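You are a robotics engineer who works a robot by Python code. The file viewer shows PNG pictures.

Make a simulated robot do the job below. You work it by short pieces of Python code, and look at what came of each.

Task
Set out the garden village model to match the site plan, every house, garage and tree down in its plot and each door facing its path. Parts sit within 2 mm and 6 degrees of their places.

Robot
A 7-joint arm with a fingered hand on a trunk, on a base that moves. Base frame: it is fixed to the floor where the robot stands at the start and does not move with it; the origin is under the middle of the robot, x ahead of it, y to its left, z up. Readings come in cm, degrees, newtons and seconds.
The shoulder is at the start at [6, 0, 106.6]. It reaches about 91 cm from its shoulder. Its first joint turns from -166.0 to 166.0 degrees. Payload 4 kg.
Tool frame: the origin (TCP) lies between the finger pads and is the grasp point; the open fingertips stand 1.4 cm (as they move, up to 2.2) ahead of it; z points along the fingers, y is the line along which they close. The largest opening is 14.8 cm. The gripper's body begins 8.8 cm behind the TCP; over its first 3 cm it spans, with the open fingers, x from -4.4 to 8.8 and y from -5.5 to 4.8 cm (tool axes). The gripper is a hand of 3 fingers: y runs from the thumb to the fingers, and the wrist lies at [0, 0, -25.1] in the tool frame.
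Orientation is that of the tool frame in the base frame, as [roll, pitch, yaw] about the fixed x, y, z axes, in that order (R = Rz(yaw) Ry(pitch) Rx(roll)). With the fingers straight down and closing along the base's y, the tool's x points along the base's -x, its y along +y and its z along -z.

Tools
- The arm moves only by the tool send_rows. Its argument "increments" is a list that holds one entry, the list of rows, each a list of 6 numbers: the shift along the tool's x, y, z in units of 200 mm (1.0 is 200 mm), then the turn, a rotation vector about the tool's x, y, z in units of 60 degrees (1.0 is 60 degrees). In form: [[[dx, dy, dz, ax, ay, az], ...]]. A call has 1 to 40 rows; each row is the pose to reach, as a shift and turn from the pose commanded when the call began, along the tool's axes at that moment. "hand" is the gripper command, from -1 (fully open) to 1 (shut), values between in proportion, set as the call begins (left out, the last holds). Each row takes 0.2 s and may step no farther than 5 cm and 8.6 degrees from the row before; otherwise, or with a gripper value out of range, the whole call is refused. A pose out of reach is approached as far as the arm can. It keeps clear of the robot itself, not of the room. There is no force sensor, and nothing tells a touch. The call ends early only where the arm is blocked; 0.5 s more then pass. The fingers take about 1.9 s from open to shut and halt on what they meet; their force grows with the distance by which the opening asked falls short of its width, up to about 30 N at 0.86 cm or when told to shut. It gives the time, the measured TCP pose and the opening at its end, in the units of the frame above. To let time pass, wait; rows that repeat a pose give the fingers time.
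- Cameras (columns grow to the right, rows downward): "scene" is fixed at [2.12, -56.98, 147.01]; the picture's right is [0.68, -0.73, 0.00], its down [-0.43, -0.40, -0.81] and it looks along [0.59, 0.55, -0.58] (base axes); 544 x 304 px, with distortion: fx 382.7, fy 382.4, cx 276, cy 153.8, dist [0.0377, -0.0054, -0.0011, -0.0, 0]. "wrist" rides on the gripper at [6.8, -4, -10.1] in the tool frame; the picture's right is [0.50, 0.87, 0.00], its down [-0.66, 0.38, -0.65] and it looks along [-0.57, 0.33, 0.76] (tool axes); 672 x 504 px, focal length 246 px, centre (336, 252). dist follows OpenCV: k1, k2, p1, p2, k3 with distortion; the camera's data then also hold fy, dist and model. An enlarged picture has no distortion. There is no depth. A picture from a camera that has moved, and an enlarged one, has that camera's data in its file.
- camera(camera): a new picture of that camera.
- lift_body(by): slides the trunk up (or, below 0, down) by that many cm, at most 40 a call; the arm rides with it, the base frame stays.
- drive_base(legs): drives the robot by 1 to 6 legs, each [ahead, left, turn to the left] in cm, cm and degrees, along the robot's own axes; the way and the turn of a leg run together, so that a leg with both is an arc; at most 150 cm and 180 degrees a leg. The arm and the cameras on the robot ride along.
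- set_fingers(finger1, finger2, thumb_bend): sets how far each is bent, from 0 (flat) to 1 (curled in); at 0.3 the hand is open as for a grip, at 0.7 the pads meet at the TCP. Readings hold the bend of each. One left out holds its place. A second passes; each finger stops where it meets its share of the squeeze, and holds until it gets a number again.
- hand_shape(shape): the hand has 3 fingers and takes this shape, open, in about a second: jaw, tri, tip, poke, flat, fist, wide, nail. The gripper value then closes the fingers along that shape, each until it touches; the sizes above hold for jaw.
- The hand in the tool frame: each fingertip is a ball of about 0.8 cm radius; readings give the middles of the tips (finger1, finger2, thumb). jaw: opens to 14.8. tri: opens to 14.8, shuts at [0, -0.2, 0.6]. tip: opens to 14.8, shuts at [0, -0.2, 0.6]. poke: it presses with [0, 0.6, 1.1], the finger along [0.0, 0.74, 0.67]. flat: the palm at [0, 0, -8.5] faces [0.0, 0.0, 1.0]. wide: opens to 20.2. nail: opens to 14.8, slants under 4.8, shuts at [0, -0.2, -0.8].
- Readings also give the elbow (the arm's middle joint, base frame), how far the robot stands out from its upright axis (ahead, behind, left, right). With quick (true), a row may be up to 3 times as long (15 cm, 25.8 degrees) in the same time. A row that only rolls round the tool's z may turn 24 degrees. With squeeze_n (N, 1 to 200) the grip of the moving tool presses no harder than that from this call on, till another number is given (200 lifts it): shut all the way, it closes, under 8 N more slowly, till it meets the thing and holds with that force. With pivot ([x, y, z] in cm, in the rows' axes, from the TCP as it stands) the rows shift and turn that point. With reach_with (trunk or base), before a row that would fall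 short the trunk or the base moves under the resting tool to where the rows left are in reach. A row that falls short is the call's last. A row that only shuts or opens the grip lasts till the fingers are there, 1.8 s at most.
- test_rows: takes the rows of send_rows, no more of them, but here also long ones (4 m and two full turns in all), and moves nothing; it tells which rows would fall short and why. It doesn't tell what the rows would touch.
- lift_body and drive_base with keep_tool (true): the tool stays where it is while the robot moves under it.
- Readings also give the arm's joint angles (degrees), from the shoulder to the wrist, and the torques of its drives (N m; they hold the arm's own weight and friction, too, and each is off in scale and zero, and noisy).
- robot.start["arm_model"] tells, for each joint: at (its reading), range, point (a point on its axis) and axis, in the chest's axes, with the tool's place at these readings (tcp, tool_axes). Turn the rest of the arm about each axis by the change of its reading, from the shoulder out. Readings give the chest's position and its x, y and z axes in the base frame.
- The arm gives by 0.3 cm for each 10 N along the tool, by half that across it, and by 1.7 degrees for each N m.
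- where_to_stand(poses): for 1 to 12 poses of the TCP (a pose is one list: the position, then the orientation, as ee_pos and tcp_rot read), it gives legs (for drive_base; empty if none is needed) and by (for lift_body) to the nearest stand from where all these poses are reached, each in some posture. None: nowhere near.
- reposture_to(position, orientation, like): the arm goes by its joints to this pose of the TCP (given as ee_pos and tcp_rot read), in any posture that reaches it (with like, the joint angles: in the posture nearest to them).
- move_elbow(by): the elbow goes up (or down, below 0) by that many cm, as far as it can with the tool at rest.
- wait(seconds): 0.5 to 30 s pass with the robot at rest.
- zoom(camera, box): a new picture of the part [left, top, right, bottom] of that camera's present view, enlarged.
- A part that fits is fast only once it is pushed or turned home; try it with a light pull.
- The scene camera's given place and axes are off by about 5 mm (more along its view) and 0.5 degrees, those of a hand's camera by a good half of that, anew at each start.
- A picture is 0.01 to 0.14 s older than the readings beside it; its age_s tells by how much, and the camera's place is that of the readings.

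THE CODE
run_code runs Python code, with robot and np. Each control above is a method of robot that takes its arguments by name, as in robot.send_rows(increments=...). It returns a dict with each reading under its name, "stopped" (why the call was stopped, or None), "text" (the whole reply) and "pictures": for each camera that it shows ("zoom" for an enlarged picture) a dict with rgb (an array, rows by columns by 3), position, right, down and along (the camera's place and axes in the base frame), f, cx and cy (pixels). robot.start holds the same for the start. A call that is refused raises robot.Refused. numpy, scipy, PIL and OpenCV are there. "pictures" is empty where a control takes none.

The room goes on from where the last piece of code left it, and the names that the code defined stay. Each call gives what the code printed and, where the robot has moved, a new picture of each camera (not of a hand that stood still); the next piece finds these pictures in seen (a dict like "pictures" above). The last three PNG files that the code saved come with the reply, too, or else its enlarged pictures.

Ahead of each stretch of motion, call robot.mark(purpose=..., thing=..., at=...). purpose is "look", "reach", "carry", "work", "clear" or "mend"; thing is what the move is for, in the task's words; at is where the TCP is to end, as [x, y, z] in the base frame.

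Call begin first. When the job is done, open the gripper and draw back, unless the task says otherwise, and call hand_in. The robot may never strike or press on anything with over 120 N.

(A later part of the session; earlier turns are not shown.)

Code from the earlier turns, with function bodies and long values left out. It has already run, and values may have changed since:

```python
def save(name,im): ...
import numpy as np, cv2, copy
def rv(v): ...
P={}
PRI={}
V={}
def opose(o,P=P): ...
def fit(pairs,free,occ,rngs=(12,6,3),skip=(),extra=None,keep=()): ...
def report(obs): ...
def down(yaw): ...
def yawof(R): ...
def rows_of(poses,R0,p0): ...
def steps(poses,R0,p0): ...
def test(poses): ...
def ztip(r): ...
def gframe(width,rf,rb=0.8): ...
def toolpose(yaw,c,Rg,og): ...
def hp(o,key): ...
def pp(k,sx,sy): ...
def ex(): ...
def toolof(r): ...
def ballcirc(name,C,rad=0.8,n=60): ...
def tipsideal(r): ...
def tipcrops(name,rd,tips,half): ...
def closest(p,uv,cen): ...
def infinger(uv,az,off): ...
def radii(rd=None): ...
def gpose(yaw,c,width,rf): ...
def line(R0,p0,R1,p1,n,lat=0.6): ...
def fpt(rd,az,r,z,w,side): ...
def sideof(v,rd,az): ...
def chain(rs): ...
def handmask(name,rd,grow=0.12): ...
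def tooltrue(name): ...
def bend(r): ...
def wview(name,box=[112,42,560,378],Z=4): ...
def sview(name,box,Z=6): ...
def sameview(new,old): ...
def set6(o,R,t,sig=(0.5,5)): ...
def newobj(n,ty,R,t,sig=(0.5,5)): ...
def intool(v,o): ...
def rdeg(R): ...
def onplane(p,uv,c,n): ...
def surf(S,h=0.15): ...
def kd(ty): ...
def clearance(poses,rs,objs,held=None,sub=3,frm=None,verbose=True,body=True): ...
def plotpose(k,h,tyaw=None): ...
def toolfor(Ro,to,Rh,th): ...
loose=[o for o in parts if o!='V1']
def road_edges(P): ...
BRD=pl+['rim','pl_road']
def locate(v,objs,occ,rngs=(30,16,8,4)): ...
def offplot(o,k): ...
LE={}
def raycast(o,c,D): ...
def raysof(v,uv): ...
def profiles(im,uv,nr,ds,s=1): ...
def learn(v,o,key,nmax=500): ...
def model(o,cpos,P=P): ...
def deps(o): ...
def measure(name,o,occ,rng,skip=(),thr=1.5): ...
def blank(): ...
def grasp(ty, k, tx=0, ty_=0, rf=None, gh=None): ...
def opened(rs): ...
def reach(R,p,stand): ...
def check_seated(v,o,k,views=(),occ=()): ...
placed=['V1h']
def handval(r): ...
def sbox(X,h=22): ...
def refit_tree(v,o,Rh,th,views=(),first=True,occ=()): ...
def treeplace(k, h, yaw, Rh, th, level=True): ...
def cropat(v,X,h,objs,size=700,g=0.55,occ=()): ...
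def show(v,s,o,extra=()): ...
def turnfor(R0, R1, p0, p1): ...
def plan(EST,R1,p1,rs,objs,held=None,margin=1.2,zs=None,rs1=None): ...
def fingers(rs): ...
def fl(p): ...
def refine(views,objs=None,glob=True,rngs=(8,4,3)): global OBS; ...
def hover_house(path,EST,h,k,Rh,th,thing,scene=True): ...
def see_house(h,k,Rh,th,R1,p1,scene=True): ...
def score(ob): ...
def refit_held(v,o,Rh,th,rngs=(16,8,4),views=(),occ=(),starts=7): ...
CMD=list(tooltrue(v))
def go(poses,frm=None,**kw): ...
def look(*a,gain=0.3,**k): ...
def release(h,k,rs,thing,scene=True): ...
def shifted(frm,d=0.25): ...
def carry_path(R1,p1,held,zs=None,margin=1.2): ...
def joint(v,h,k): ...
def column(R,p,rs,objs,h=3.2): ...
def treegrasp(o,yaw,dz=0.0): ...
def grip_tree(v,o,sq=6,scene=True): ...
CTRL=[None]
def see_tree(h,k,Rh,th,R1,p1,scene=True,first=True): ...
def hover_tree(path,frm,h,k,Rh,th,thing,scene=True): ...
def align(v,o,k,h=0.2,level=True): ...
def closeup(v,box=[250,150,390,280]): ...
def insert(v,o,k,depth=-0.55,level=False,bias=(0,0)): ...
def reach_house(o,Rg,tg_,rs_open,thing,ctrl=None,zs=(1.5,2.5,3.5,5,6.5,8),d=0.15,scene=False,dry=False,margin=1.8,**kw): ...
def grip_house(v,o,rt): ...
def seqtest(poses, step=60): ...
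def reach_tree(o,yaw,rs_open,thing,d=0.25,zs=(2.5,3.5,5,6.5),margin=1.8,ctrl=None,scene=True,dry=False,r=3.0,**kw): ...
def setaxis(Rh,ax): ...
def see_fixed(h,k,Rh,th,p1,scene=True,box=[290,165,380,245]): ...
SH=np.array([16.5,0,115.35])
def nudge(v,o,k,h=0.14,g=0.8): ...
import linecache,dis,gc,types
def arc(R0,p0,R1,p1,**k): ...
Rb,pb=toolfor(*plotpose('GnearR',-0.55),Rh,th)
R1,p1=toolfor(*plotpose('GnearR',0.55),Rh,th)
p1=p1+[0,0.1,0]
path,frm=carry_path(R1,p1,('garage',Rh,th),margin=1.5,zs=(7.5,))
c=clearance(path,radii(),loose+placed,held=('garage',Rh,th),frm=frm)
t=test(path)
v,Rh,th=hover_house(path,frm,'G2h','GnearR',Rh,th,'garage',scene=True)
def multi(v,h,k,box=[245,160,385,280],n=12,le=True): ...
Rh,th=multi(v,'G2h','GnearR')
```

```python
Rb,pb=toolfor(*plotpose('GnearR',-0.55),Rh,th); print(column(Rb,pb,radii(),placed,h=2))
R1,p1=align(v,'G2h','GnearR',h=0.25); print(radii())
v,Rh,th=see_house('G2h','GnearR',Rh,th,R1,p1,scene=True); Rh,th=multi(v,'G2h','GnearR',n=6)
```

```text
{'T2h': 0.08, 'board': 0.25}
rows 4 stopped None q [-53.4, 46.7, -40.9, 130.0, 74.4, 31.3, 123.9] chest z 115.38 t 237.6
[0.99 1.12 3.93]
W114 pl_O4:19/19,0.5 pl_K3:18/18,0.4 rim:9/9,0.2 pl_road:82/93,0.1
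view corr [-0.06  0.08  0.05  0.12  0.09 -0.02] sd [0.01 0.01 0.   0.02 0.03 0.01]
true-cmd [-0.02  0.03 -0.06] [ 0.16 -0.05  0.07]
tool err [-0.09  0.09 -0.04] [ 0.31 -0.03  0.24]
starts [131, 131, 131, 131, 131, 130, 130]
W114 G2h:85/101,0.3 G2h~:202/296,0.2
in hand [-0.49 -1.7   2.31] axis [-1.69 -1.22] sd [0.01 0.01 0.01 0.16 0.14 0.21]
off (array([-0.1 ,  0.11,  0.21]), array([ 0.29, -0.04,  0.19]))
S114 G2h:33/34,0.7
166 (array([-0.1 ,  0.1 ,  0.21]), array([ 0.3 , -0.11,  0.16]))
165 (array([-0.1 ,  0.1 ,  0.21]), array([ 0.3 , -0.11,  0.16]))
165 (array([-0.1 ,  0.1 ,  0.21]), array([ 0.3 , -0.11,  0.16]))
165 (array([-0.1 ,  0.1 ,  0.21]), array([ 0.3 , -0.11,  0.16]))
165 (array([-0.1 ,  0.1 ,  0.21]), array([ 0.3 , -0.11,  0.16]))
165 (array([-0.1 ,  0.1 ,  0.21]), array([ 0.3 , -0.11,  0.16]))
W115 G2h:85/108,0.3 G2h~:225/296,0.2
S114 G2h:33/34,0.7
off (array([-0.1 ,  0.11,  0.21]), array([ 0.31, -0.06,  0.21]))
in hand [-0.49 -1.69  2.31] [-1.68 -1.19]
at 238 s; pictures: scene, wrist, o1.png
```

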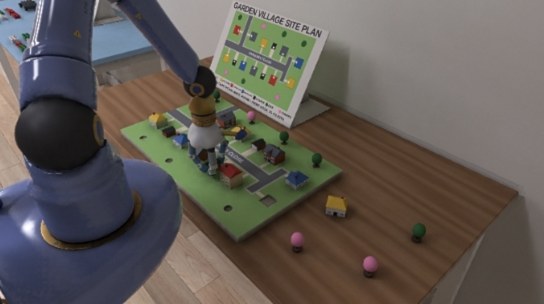

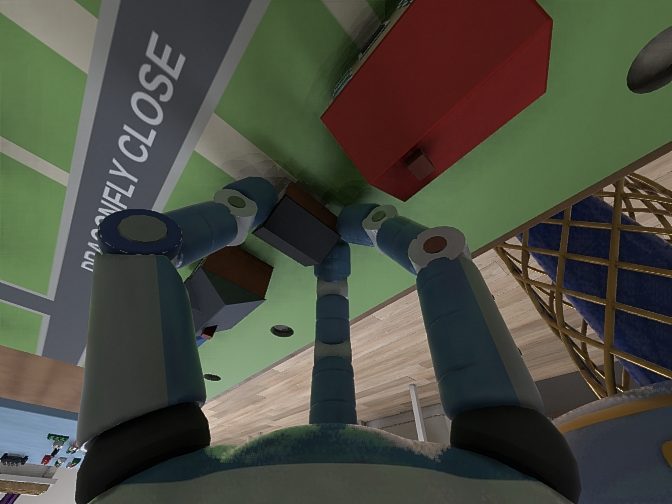

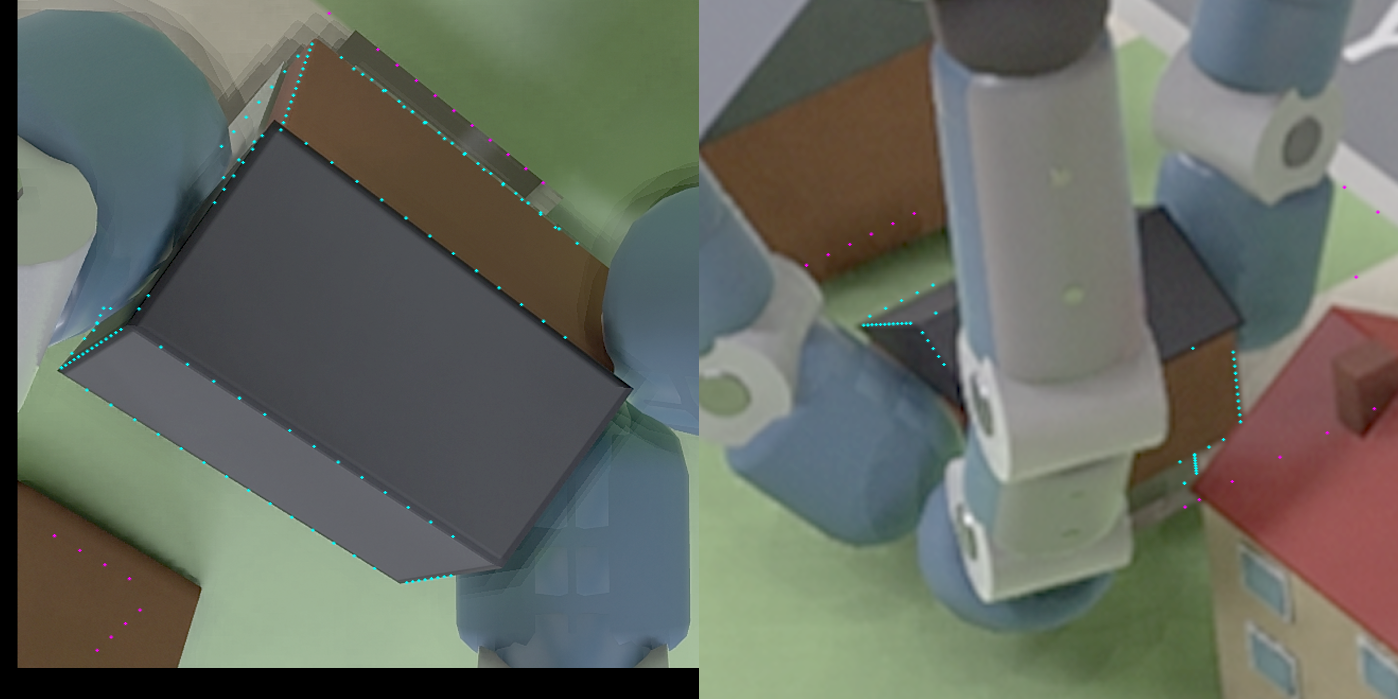

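```python
Rb,pb=toolfor(*plotpose('GnearR',-0.55),Rh,th); Ro,to=opose('T2h')
for rr in (1.0,2.0,2.8):
    ch=chain([rr,rr,3.9]); C=ch[:,:3]@Rb.T+pb; d,idx=kd('town')[0].query((C-to)@Ro); d=d-ch[:,3]; i=np.argsort(d)[:3]
    for j in i: print(rr,ch[j],C[j],d[j].round(2),'house pt',kd('town')[1][idx[j]],kd('town')[1][idx[j]]@Ro.T+to)
z=robot.zoom(camera='scene',box=[185,130,255,190]); z=robot.zoom(camera='wrist',box=[320,120,500,300])
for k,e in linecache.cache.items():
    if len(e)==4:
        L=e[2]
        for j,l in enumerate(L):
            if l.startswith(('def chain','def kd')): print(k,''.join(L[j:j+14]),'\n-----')
```

```text
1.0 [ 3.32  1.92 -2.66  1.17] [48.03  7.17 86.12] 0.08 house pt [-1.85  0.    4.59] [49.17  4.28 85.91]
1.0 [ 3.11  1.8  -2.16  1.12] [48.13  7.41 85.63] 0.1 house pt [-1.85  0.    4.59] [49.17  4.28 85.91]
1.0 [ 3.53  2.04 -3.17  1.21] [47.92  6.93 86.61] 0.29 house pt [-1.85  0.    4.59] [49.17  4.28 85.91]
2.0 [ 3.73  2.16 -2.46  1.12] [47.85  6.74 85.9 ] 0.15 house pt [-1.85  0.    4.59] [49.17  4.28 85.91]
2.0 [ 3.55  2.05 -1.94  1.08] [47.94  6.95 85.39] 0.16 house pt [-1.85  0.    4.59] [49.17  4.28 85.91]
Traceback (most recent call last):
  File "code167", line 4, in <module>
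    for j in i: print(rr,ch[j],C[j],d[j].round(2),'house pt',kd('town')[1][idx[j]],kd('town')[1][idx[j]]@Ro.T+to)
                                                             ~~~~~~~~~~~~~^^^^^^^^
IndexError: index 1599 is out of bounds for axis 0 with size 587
at 238 s; pictures: none, as the robot has not moved
```

```python
D=kd('town')[0].data
for rr in (1.0,2.0,2.8):
    ch=chain([rr,rr,3.9]); C=ch[:,:3]@Rb.T+pb; d,idx=kd('town')[0].query((C-to)@Ro); d=d-ch[:,3]; i=np.argsort(d)[:2]
    for j in i: print(rr,ch[j],C[j],d[j].round(2),'house pt',D[idx[j]],D[idx[j]]@Ro.T+to)
z=robot.zoom(camera='scene',box=[185,135,255,190]); z=robot.zoom(camera='wrist',box=[330,130,490,290])
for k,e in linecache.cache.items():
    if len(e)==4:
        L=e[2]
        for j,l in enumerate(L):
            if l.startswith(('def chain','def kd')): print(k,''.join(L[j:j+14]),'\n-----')
```

```text
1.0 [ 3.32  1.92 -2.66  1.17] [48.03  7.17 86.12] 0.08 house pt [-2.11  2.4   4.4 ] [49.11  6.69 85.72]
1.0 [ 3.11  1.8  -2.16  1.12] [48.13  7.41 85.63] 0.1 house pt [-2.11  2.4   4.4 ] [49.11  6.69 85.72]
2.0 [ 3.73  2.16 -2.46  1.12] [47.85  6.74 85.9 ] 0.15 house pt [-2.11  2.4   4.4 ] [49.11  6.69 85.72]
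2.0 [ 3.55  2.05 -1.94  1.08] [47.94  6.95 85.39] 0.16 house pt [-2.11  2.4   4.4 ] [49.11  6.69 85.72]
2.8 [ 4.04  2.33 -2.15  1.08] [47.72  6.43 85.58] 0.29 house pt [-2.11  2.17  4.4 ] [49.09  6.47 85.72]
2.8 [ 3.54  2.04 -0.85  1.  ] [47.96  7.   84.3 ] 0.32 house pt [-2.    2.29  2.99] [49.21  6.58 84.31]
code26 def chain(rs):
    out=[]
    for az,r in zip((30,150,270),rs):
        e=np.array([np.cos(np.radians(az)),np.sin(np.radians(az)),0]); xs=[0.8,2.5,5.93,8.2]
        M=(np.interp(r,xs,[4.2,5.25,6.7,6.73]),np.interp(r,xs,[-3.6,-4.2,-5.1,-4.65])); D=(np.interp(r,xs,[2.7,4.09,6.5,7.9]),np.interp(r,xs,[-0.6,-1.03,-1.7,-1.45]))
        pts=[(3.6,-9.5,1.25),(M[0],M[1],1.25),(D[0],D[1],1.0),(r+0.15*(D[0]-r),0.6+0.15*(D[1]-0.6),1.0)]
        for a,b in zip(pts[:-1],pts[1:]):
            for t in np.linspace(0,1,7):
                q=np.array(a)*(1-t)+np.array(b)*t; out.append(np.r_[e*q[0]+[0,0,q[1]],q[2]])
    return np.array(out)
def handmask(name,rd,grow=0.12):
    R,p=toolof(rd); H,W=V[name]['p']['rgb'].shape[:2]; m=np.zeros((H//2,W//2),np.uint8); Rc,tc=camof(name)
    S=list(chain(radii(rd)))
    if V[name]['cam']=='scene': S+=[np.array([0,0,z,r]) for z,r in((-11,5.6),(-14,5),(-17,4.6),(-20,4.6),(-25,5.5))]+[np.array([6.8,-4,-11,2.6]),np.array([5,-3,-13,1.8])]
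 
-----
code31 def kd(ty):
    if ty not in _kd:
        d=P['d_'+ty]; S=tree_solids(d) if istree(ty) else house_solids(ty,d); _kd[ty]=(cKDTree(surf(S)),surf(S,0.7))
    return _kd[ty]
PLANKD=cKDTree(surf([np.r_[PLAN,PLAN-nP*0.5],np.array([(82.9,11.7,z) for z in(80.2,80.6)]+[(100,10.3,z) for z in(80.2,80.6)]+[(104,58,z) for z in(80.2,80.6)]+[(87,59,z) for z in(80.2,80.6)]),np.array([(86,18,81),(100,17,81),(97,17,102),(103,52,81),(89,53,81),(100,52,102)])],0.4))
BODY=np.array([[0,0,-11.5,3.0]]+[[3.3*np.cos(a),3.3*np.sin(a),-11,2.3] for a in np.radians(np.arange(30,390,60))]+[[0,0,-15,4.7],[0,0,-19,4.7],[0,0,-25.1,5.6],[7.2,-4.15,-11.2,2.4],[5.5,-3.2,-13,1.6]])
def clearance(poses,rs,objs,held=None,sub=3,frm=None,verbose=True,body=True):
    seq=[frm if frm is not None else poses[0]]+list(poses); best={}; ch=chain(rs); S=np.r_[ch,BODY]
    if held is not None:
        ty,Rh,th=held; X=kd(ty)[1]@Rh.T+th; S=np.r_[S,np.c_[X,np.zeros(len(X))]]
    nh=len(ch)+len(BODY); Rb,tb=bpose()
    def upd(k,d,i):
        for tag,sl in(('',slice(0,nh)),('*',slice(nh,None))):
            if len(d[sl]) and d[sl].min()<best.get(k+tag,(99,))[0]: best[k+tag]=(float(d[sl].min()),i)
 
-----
at 238 s; pictures: 2071_zoom.png, 2072_zoom.png
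```

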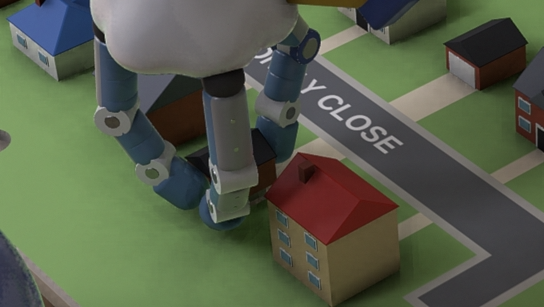

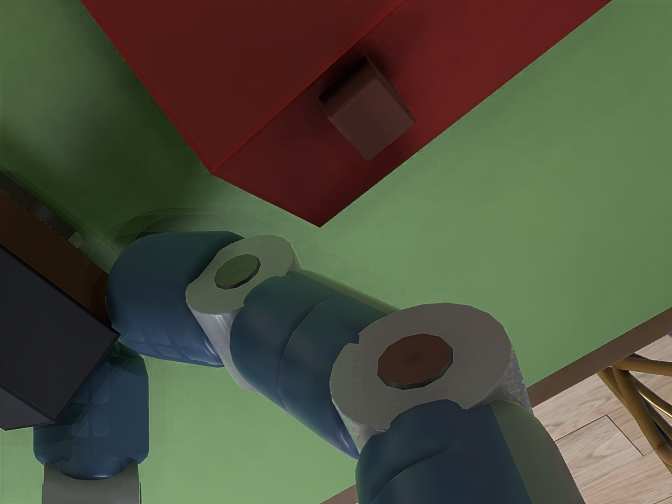

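```python
R1,p1=nudge(v,'G2h','GnearR',0.08,g=0.7)
v,Rh,th=see_house('G2h','GnearR',Rh,th,R1,p1,scene=True); Rh,th=multi(v,'G2h','GnearR',n=3)
```

```text
rows 2 stopped None q [-53.1, 46.9, -40.7, 129.8, 74.6, 31.3, 123.6] chest z 115.38 t 238.2
W116 pl_O4:15/15,0.3 pl_K3:17/17,0.3 rim:9/9,0.2 pl_road:80/92,0.2
view corr [ 0.06  0.01 -0.05 -0.07  0.01 -0.02] sd [0.01 0.01 0.   0.02 0.03 0.01]
true-cmd [ 0.02  0.02 -0.04] [ 0.12 -0.01  0.06]
tool err [ 0.03  0.   -0.01] [0.01 0.02 0.01]
starts [134, 134, 134, 134, 134, 134, 134]
W116 G2h:84/101,0.2 G2h~:210/296,0.2
in hand [-0.49 -1.7   2.31] axis [-1.72 -1.27] sd [0.01 0.01 0.01 0.16 0.14 0.22]
off (array([0.01, 0.04, 0.07]), array([0.25, 0.02, 0.22]))
S116 G2h:23/28,0.6
156 (array([0.  , 0.03, 0.08]), array([ 0.26, -0.02,  0.2 ]))
156 (array([0.  , 0.03, 0.08]), array([ 0.26, -0.02,  0.2 ]))
156 (array([0.  , 0.03, 0.08]), array([ 0.26, -0.02,  0.2 ]))
W117 G2h:85/109,0.4 G2h~:218/296,0.2
S116 G2h:23/28,0.5
off (array([-0.  ,  0.03,  0.08]), array([0.26, 0.02, 0.24]))
in hand [-0.49 -1.69  2.31] [-1.72 -1.26]
at 238 s; pictures: scene, wrist, o1.png
```

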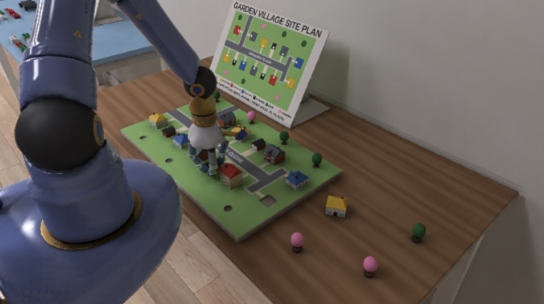

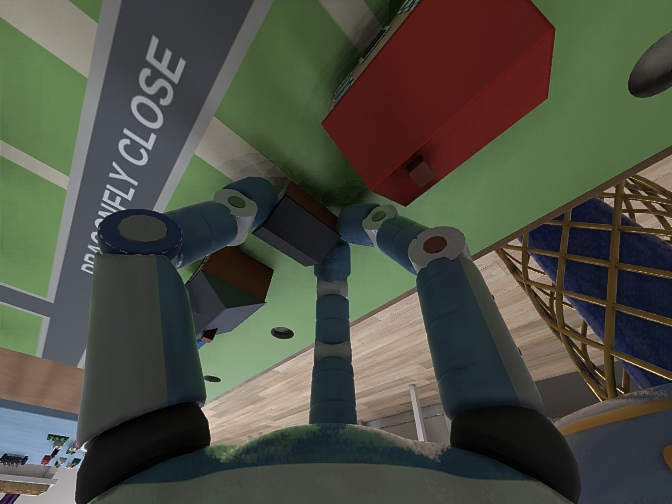

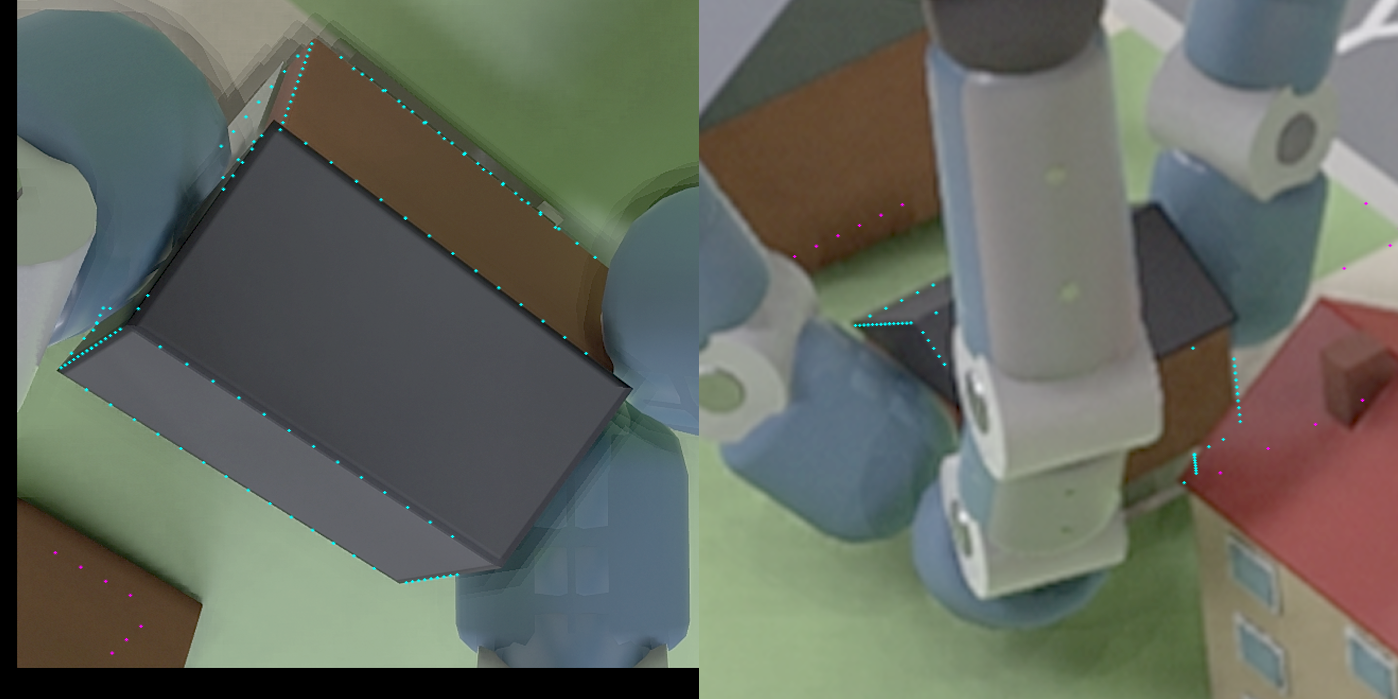

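```python
R1,p1=insert(v,'G2h','GnearR',depth=-0.47,bias=(-0.01,0))
v,Rh,th=see_house('G2h','GnearR',Rh,th,R1,p1,scene=True)
z=robot.zoom(camera='wrist',box=[330,130,490,290]); save('o2.png',z['pictures']['zoom']['rgb'])
for k in (0,90,180,270):
    Rg,tg_,rs=grasp('cottage',k); A=toolfor(*opose('C1'),Rg,tg_); B=toolfor(*plotpose('Cend',-0.55),Rg,tg_)
    ro=[3.1,3.1,rs[2]+0.9]
    print(k,rs,rdeg(A[0]@down(0).T).round(0),rdeg(B[0]@down(0).T).round(0),column(*A,ro,loose+placed),round(reach(*A,SH),1),'|',column(*B,ro,placed+['G2h']),round(reach(*B,SH),1))
```

```text
rows 4 stopped None q [-52.3, 47.5, -39.8, 129.6, 75.8, 30.8, 122.4] chest z 115.38 t 239.4
W118 pl_O4:5/5,0.1 pl_K3:14/14,0.3 rim:9/9,0.1 pl_road:79/88,0.2
view corr [ 0.05  0.02 -0.07 -0.    0.14  0.02] sd [0.01 0.01 0.   0.02 0.04 0.01]
true-cmd [ 0.02 -0.04  0.02] [ 0.09 -0.02  0.04]
tool err [ 0.01 -0.06  0.05] [ 0.01 -0.01 -0.  ]
starts [127, 127, 127, 126, 126, 126, 121]
W118 G2h:78/88,0.1 G2h~:211/296,0.1
in hand [-0.5  -1.7   2.31] axis [-1.45 -1.27] sd [0.01 0.01 0.01 0.2  0.13 0.28]
off (array([ 0.  , -0.05, -0.42]), array([0.53, 0.07, 0.18]))
S118 G2h:23/25,0.1
0 [1.7  1.7  5.05] [  -0.   -0. -152.] [ 0.  0. 85.] {'C1': 0.58} 49.5 | {'board': 0.91} 39.4
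90 [1.7  1.7  4.45] [  0.   0. -62.] [  0.   0. 175.] {'C1': 0.48} 50.0 | {'board': 0.91} 37.2
180 [1.7  1.7  5.05] [ 0.  0. 28.] [ -0.  -0. -95.] {'C1': 0.58} 52.8 | {'board': 0.91} 35.3
270 [1.7  1.7  4.45] [  0.   0. 118.] [ 0.  0. -5.] {'C1': 0.48} 52.2 | {'board': 0.91} 37.6
at 239 s; pictures: scene, wrist, o1.png, o2.png
```

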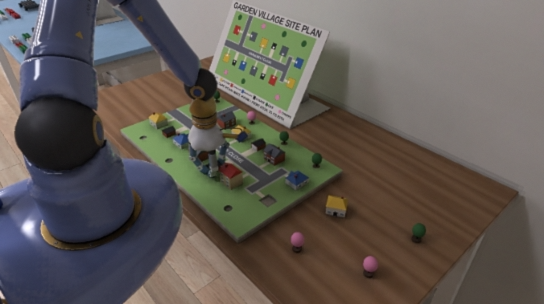

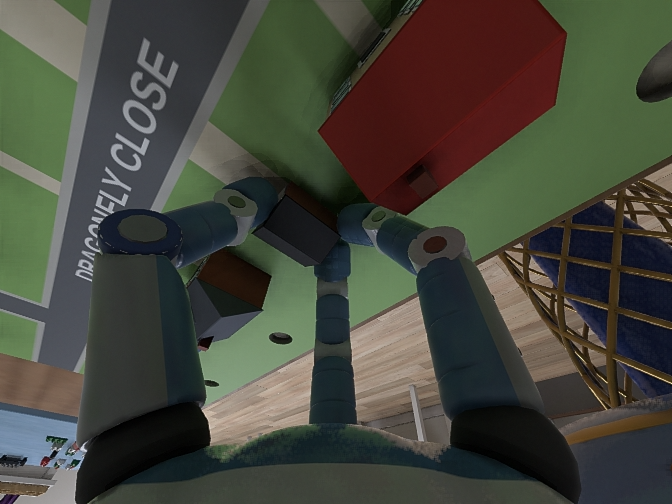

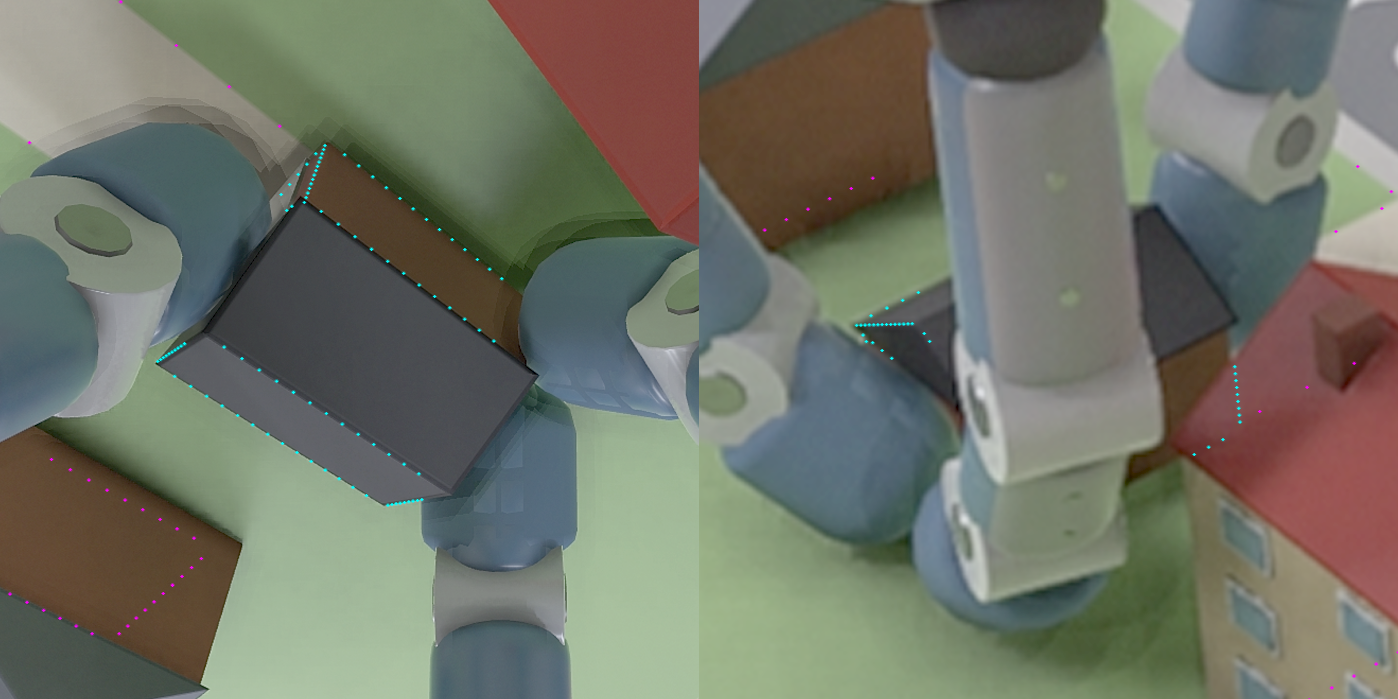

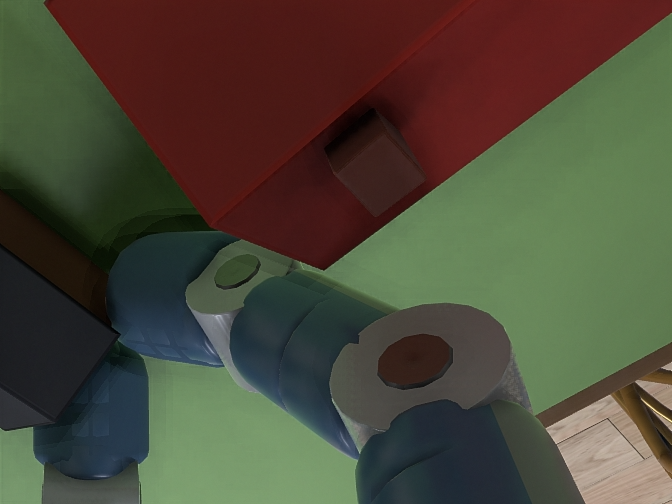

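```python
Rt,pt_=tooltrue(v)
for rs_ in ([2,2,4.5],[2.6,2.6,5.2],[3.1,3.1,5.9]): print(rs_,column(Rt,pt_,rs_,placed,h=0),column(Rt,pt_+Rt@[-0.1,0.25,0],rs_,placed,h=6))
v=release('G2h','GnearR',[3.1,3.1,5.9],'garage'); print(radii())
Rt,pt_=tooltrue(v)
for dd in ([0,0.2,0],[-0.1,0.3,0],[-0.2,0.3,0],[0,0.4,0]): print(dd,column(Rt,pt_+Rt@dd,radii(),placed,h=6),column(Rt,pt_+Rt@dd,[3.1,3.1,6],placed,h=6))
```

```text
[2, 2, 4.5] {'T2h': 0.11, 'board': 0.36} {'board': 0.36, 'T2h': 0.38}
[2.6, 2.6, 5.2] {'T2h': 0.23, 'board': 0.36} {'board': 0.36, 'T2h': 0.41}
[3.1, 3.1, 5.9] {'T2h': 0.27, 'board': 0.35} {'board': 0.35, 'T2h': 0.43}
fingers [2.   2.14 6.  ] [0.55 0.45 0.63] t 240.7
W119 pl_O4:5/5,0.1 pl_K3:14/14,0.3 rim:9/9,0.1 pl_road:52/65,0.2
view corr [ 0.06  0.01 -0.08  0.01  0.15  0.01] sd [0.01 0.01 0.   0.03 0.04 0.02]
true-cmd [ 0.02 -0.01 -0.01] [ 0.07 -0.01  0.01]
starts [196, 196, 196, 196]
W119 G2h:138/156,0.3 G2h~:250/296,0.2
in hand [-0.49 -1.73  2.42] axis [-1.87 -1.45] sd [0.01 0.01 0.01 0.1  0.12 0.14]
SEATED? GnearR (array([ 0.05, -0.03, -0.56]), array([ 0.09,  0.16, -0.02]))
[2.   2.14 6.  ]
[0, 0.2, 0] {'T2h': 0.3, 'board': 0.33, 'G2h': 0.74} {'board': 0.32, 'T2h': 0.34, 'G2h': 1.36}
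[-0.1, 0.3, 0] {'board': 0.33, 'T2h': 0.42, 'G2h': 0.86} {'board': 0.33, 'T2h': 0.47, 'G2h': 1.3}
[-0.2, 0.3, 0] {'board': 0.34, 'T2h': 0.45, 'G2h': 0.81} {'board': 0.33, 'T2h': 0.51, 'G2h': 1.27}
[0, 0.4, 0] {'board': 0.33, 'T2h': 0.49, 'G2h': 0.93} {'board': 0.32, 'T2h': 0.52, 'G2h': 1.22}
at 241 s; pictures: scene, wrist, o1.png
```

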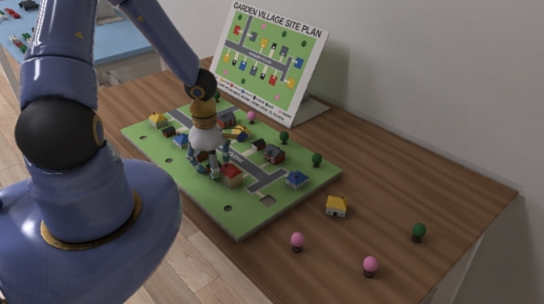

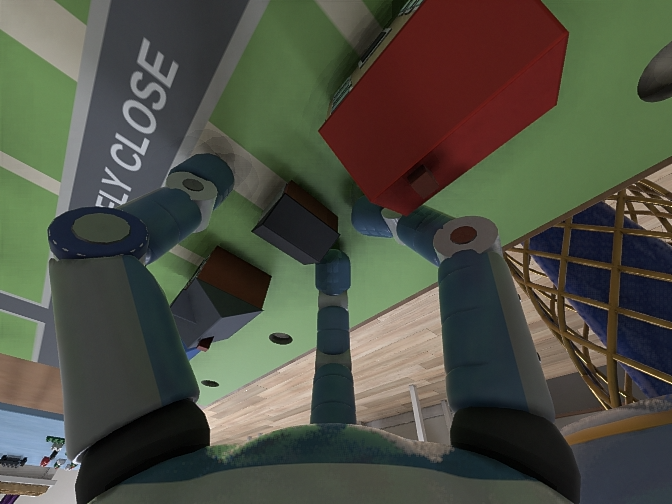

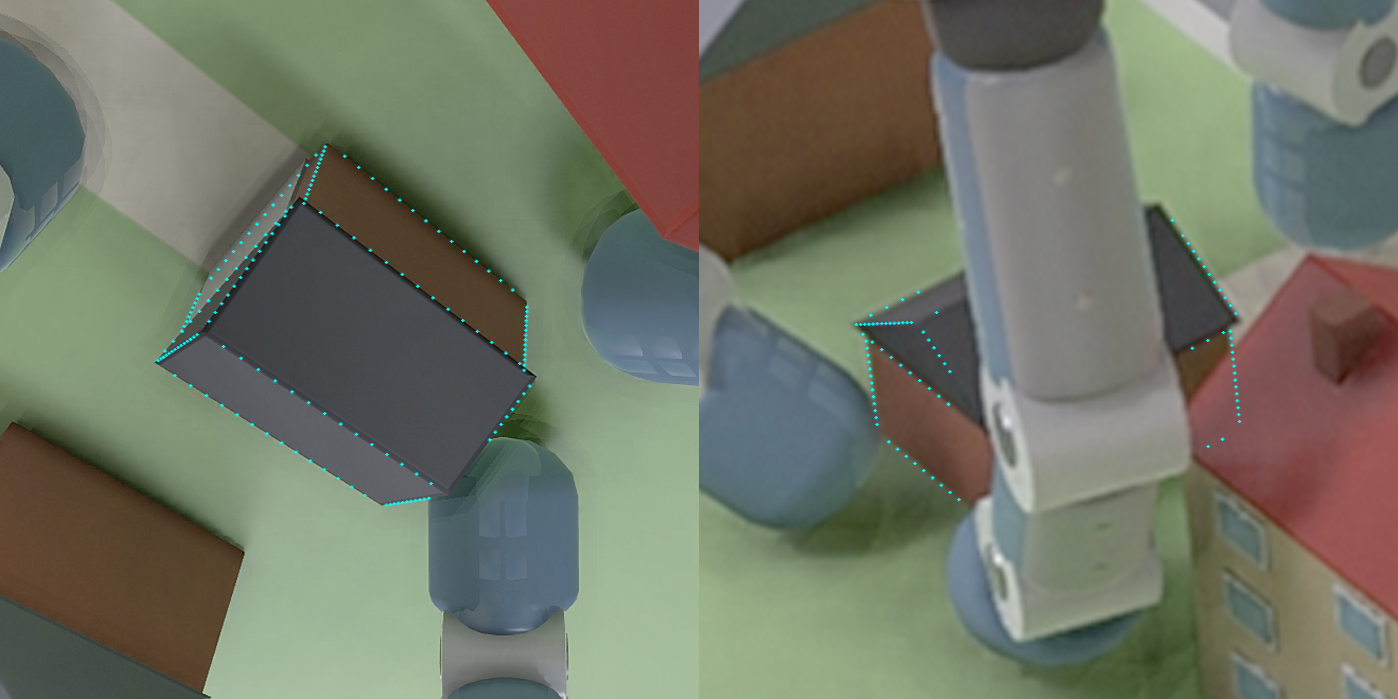

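```python
for o,k,ty in (('O_a','O4',5),('K_a','K3',0),('K_b','K2',0)):
    print(o,k)
    for yaw in range(-105,61,15):
        Ra,pa_=treegrasp(o,down(yaw)@rv([0,ty,0])); Rb,pb=treeplace(k,-0.55,Ra,Ra.T@opose(o)[0],Ra.T@(opose(o)[1]-pa_))
        print(' ',yaw,'pick',column(Ra,pa_,[3,3,3],[x for x in loose+placed if x!=o],h=4),round(reach(Ra,pa_,SH),1),'place',column(Rb,pb,[3.1,3.1,5.9 if o=='O_a' else 3.1],placed),round(reach(Rb,pb,SH),1))
```

```text
O_a O4
  -105 pick {} 64.1 place {'V1h': -0.12} 39.9
  -90 pick {} 63.6 place {'B2h': 1.0, 'V1h': 1.47} 39.5
  -75 pick {} 63.2 place {'B2h': -0.02} 39.1
  -60 pick {} 62.8 place {'B2h': 0.22} 38.6
  -45 pick {} 62.6 place {'B2h': 0.87} 38.0
  -30 pick {} 62.6 place {} 37.4
  -15 pick {} 62.7 place {'V1h': 1.51} 36.9
  0 pick {} 63.0 place {'V1h': 1.11} 36.4
  15 pick {} 63.4 place {'V1h': 1.27} 36.0
  30 pick {} 63.9 place {} 35.8
  45 pick {} 64.5 place {} 35.8
  60 pick {} 65.1 place {} 35.9
K_a K3
  -105 pick {} 38.1 place {} 28.2
  -90 pick {} 38.1 place {} 28.2
  -75 pick {} 38.1 place {} 28.2
  -60 pick {} 38.0 place {'T2h': 1.16} 28.2
  -45 pick {} 38.0 place {'T2h': 0.85} 28.1
  -30 pick {} 38.0 place {'T2h': 1.49} 28.1
  -15 pick {} 37.9 place {} 28.1
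  0 pick {} 37.9 place {} 28.0
  15 pick {} 37.9 place {} 28.0
  30 pick {} 37.9 place {} 28.0
  45 pick {} 37.9 place {} 28.0
  60 pick {} 37.9 place {'T2h': 1.24} 27.9
K_b K2
  -105 pick {} 51.6 place {'C3h': 1.57} 50.1
  -90 pick {} 51.6 place {'C3h': 0.95} 50.1
  -75 pick {} 51.6 place {'C3h': 0.94} 50.1
  -60 pick {} 51.6 place {'C3h': 1.32} 50.1
  -45 pick {} 51.5 place {} 50.1
  -30 pick {} 51.5 place {} 50.1
  -15 pick {} 51.5 place {} 50.1
  0 pick {} 51.4 place {} 50.1
  15 pick {} 51.4 place {'C3h': 1.58} 50.1
  30 pick {} 51.4 place {'C3h': 1.05} 50.1
  45 pick {} 51.4 place {'C3h': 1.11} 50.0
  60 pick {} 51.4 place {'C3h': 1.51} 50.0
at 241 s; pictures: none, as the robot has not moved
```

```python
Ro_=down(-30)@rv([0,5,0])
a,b=reach_tree('O_a',Ro_,[3.1,3.1,6.0],'oak tree',d=0.65,dry=True,zs=(4,5,6.5)); print(test(a+b))
for R,p in a+b: print(p,round(reach(R,p,SH),1),round(yawof(R)))
c=clearance(a[:6],radii(),placed,frm=tuple(CMD)); c=clearance(a[:6],[2.6,2.6,6],placed,frm=tuple(CMD))
```

```text
plan: worst -0.09 dz 6.5 lead 0.45 tail 0.35 rows 21 turn 52 j7~14 [4.2 4.1] {'board': (0.57, 0), 'T2h': (0.73, 1), 'G2h': (0.97, 0)} reach 62.3
clear {'T2h': (0.48, 0), 'board': (0.5, 0), 'G2h': (0.98, 0)}
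clear {'O_a': (0.78, 6)}
clear {'O_a': (0.87, 6)}
(np.float64(4.200039054134138), np.float64(4.119722076923092)) [ 1.3  1.8  2.1  2.   1.7  1.1  0.3  0.   0.   0.   0.   0.   0.   0.   0.  -0.3 -1.5 -2.1 -0.4 -0.9 -1.3 -1.4 -1.3 -0.9 -0.4]
every row is in reach
fingertips at the last pose, as now bent (base frame): [[68.5, -41.1, 83.9], [65.5, -39.4, 83.6], [70.6, -34.2, 83.6]]
[48.87 10.67 84.18] 33.9 -82
[48.87 10.67 85.48] 33.7 -82
[48.87 10.67 87.31] 33.5 -82
[48.94 10.49 89.37] 33.4 -82
[49.41  9.21 91.4 ] 33.6 -81
[50.35  6.68 93.1 ] 34.1 -78
[51.72  2.99 94.21] 35.2 -74
[53.18 -0.93 94.47] 36.6 -70
[54.64 -4.86 94.47] 38.3 -66
[56.1  -8.79 94.47] 40.3 -62
[ 57.56 -12.72  94.47] 42.6 -58
[ 59.02 -16.65  94.47] 45.0 -54
[ 60.48 -20.58  94.47] 47.7 -50
[ 61.94 -24.51  94.47] 50.5 -46
[ 63.4  -28.44  94.47] 53.5 -41
[ 64.86 -32.37  94.47] 56.6 -37
[ 66.18 -35.92  94.12] 59.5 -34
[ 67.05 -38.26  92.59] 61.3 -31
[ 67.48 -39.43  90.54] 62.3 -30
[ 67.48 -39.43  90.17] 62.3 -30
[ 67.48 -39.43  89.24] 62.3 -30
[ 67.48 -39.43  87.95] 62.3 -30
[ 67.48 -39.43  86.55] 62.4 -30
[ 67.48 -39.43  85.27] 62.5 -30
[ 67.48 -39.43  84.33] 62.6 -30
[ 67.48 -39.43  83.97] 62.6 -30
clear {'T2h': (0.31, 0), 'board': (0.51, 0), 'G2h': (0.76, 0)}
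clear {'T2h': (0.45, 0), 'board': (0.51, 0), 'G2h': (0.98, 0)}
at 241 s; pictures: scene, wrist
```

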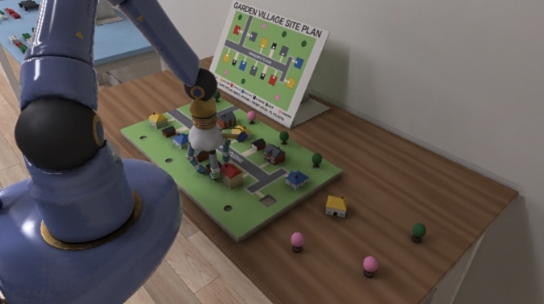

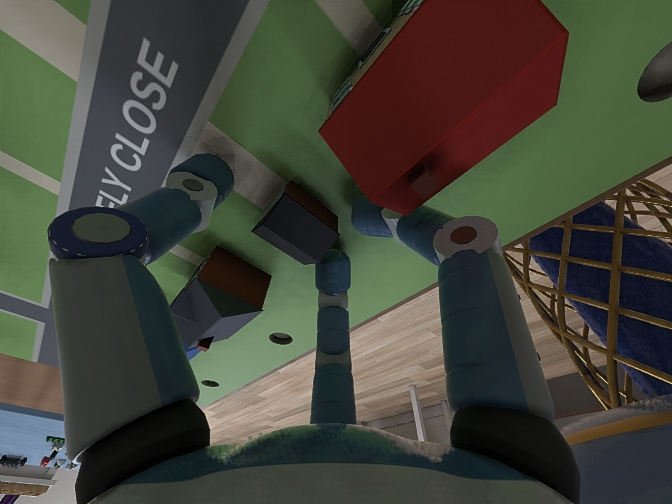

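```python
a,b=reach_tree('O_a',Ro_,[3.1,3.1,6.0],'oak tree',d=0.65,dry=True,zs=(4,))
c=clearance(a[4:],[3.1,3.1,6],loose+placed,frm=a[3]); assert min(x[0] for x in c.values())>1.0 if c else True
v=reach_tree('O_a',Ro_,[3.1,3.1,6.0],'oak tree',d=0.65,zs=(4,))
```

```text
plan: worst -0.10 dz 4 lead 0.45 tail 0.35 rows 19 turn 52 j7~14 [4.3 4.3] {'board': (0.66, 0), 'T2h': (0.72, 1), 'G2h': (0.97, 0)} reach 62.3
clear {'T2h': (0.48, 0), 'board': (0.56, 0), 'G2h': (0.99, 0)}
clear {'O_a': (0.78, 6)}
clear {'O_a': (0.87, 6)}
(np.float64(4.339411640037764), np.float64(4.264744893767692)) [ 1.7  2.1  2.   1.4  0.4  0.   0.   0.   0.   0.   0.   0.   0.   0.  -0.  -1.1 -0.4 -1.  -1.4 -1.5 -1.4 -1.  -0.4]
clear {}
plan: worst -0.10 dz 4 lead 0.45 tail 0.35 rows 19 turn 52 j7~14 [4.3 4.3] {'board': (0.66, 0), 'T2h': (0.72, 1), 'G2h': (0.97, 0)} reach 62.3
clear {'T2h': (0.48, 0), 'board': (0.56, 0), 'G2h': (0.99, 0)}
clear {'O_a': (0.78, 6)}
clear {'O_a': (0.87, 6)}
(np.float64(4.339411640037764), np.float64(4.264744893767692)) [ 1.7  2.1  2.   1.4  0.4  0.   0.   0.   0.   0.   0.   0.   0.   0.  -0.  -1.1 -0.4 -1.  -1.4 -1.5 -1.4 -1.  -0.4]
rows 17 stopped None q [21.6, 69.5, -40.7, 52.7, 42.9, 65.0, 64.0] chest z 115.38 t 244.6
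rows 7 stopped None q [21.7, 76.0, -39.8, 52.2, 46.3, 59.3, 63.0] chest z 115.25 t 246.4
[3.02 3.02 3.03]
W120 C1:73/90,0.6 O_a:39/79,1.5
view corr [-0.07  0.19  0.03  0.07 -0.06  0.07] sd [0.03 0.02 0.03 0.08 0.13 0.05]
true-cmd [0.02 0.18 0.01] [-0.   -0.13 -0.08]
W120 O_a:59/80,0.4
S120 O_a:49/52,0.4
tree in tool [0.07 0.17 0.02]
at 246 s; pictures: scene, wrist, o1.png
```

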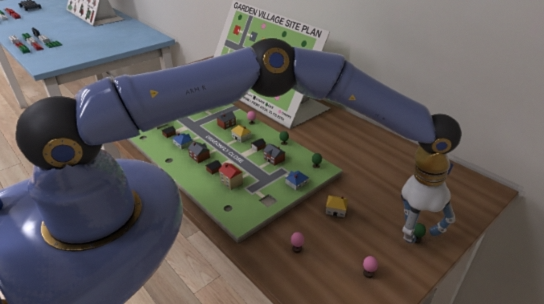

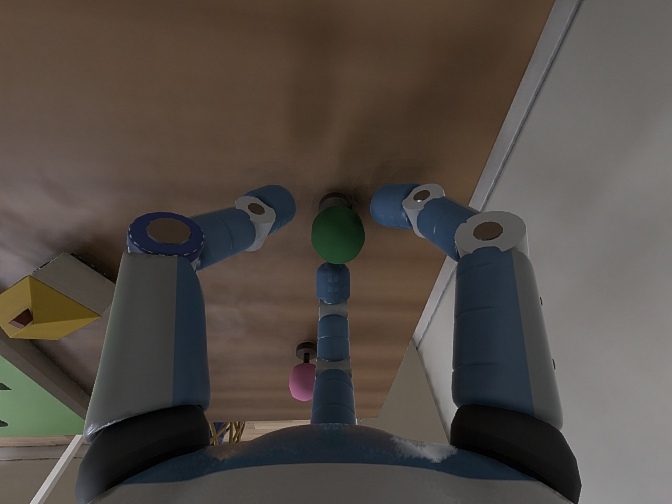

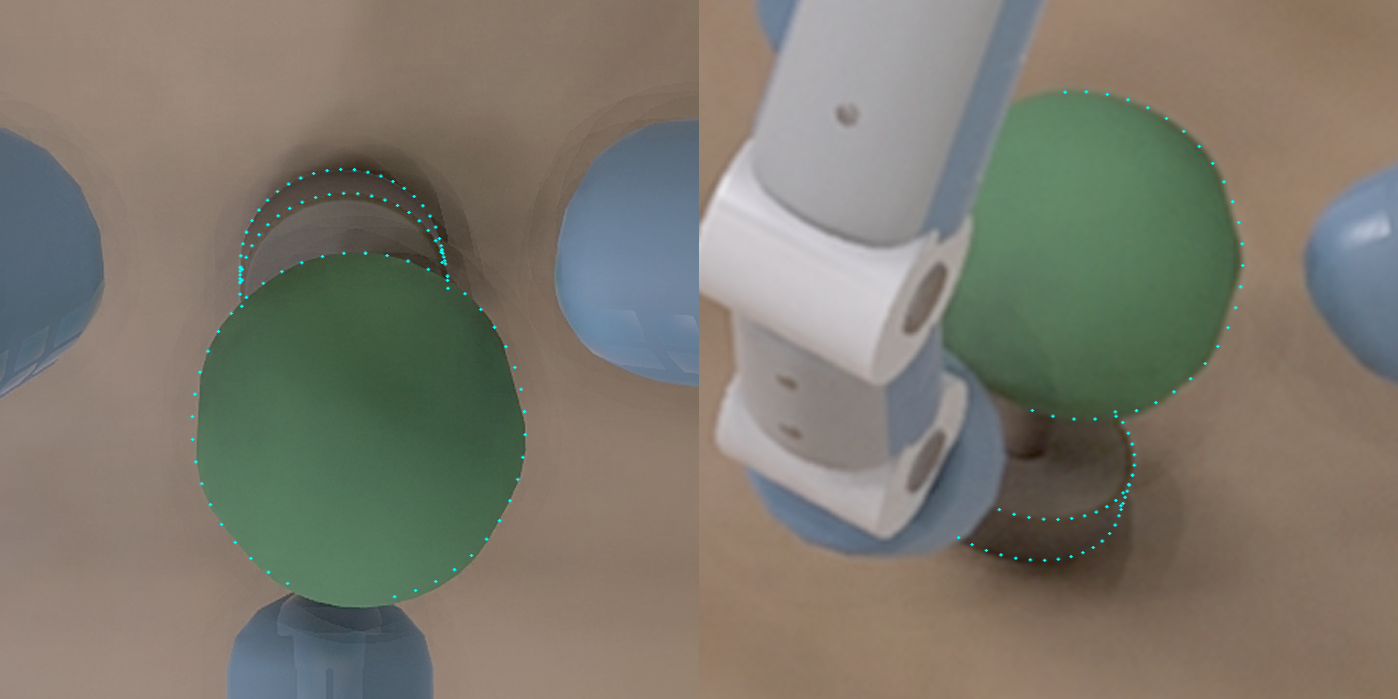

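```python
w,Rh,th=grip_tree(v,'O_a')
R1,p1=treeplace('O4',0.45,Ro_,Rh,th); CTRL[0]=[(46,0)]; path,frm=carry_path(R1,p1,('oak',Rh,th),margin=1.5); CTRL[0]=None; print(steps(path,*frm), rdeg(R1@Ro_.T))
for R,p in path: print(p,round(reach(R,p,SH),1))
c=clearance(path,radii(),loose+placed,held=('oak',Rh,th),frm=frm); print(test(path))
```

```text
248.0 [2.16 2.02 1.67]
W121 O_ah:75/86,0.4
S121 O_ah:64/70,0.7
in hand [-0.15  0.32  3.8 ] axis [ 5.48 -0.83] sd [0.01 0.   0.01 0.01 0.18 0.22]
plan: worst 0.28 dz 7.5 lead 0.45 tail 0.35 rows 24 turn -0 j7~141 [4.3 0.1] {'table*': (0.31, 0), 'board*': (0.9, 23)} reach 36.9
(np.float64(4.285512506394564), np.float64(0.058562338606894256)) [ 0.48 -0.84 -0.  ]
[ 67.49 -39.38  84.52] 62.5
[ 67.49 -39.38  85.94] 62.4
[ 67.49 -39.38  87.88] 62.3
[ 67.27 -38.97  90.01] 61.8
[ 66.4  -37.37  91.98] 60.2
[ 64.89 -34.52  93.45] 57.3
[ 62.94 -30.76  94.08] 53.6
[ 61.03 -26.93  94.09] 49.9
[ 59.18 -23.06  94.09] 46.4
[ 57.39 -19.17  94.09] 43.0
[ 55.67 -15.24  94.09] 39.9
[ 54.03 -11.28  94.09] 37.1
[52.49 -7.28 94.09] 34.7
[51.04 -3.25 94.09] 32.7
[49.71  0.82 94.09] 31.3
[48.51  4.94 94.09] 30.7
[47.46  9.09 94.09] 30.7
[46.58 13.29 94.09] 31.5
[45.91 17.52 94.04] 33.0
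[45.52 21.2  93.01] 34.8
[45.38 23.51 91.13] 36.1
[45.34 24.43 89.02] 36.7
[45.34 24.45 87.3 ] 36.8
[45.34 24.45 86.59] 36.9
[45.34 24.45 86.27] 36.9
[45.34 24.45 86.14] 37.0
clear {'table*': (0.22, 0), 'board*': (0.45, 25)}
every row is in reach
fingertips at the last pose, as now bent (base frame): [[46.1, 22.4, 85.8], [43.0, 24.2, 85.4], [45.8, 25.7, 85.5]]
at 248 s; pictures: scene, wrist, o1.png
```

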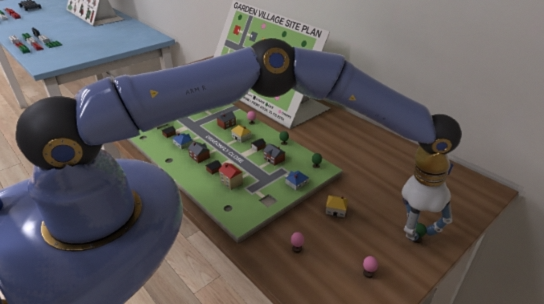

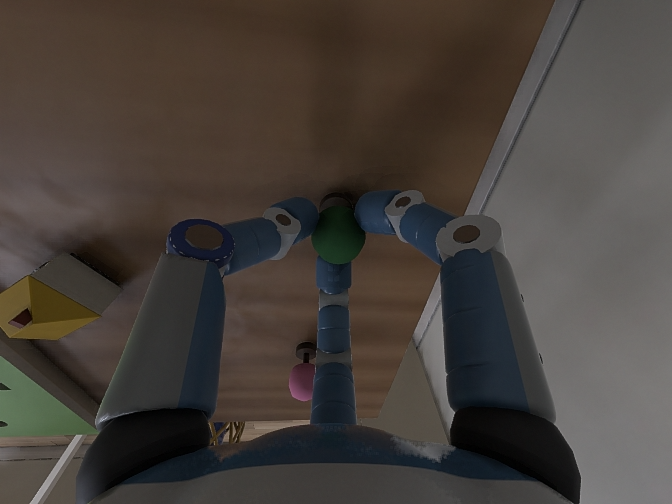

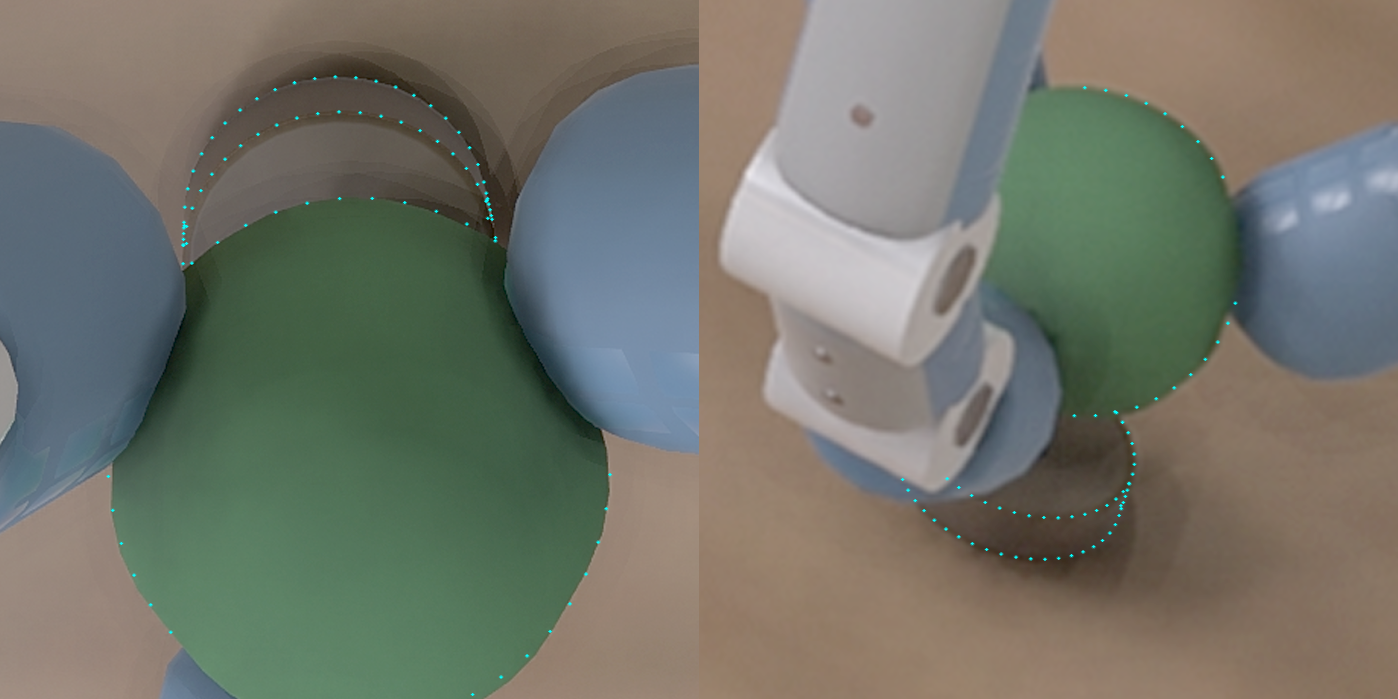

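```python
v,Rh,th=hover_tree(path,frm,'O_ah','O4',Rh,th,'oak tree',scene=True)
```

```text
rows 26 stopped None q [-77.9, 44.6, -39.7, 124.7, 54.7, 26.6, 116.6] chest z 115.42 t 253.5
[2.16 1.99 1.67]
W122 pl_K2:29/32,0.1 pl_O4:11/11,0.3 rim:16/17,0.1 pl_road:4/4,0.2
view corr [-0.07  0.06 -0.02  0.06 -0.03 -0.06] sd [0.05 0.03 0.01 0.07 0.14 0.05]
true-cmd [-0.14  0.04 -0.04] [-0.11 -0.01 -0.16]
tool err [-0.14  0.04 -0.04] [-0.11 -0.01 -0.16]
W122 O_ah:74/83,0.5
S122 O_ah:94/102,0.4
in hand [0.05 0.27 3.78] axis [ 2.23 -0.59] sd [0.01 0.01 0.01 0.01 0.25 0.32]
off [ 0.05 -0.01  0.45] tilt [-1.42 -3.01]
at 254 s; pictures: scene, wrist, o1.png
```

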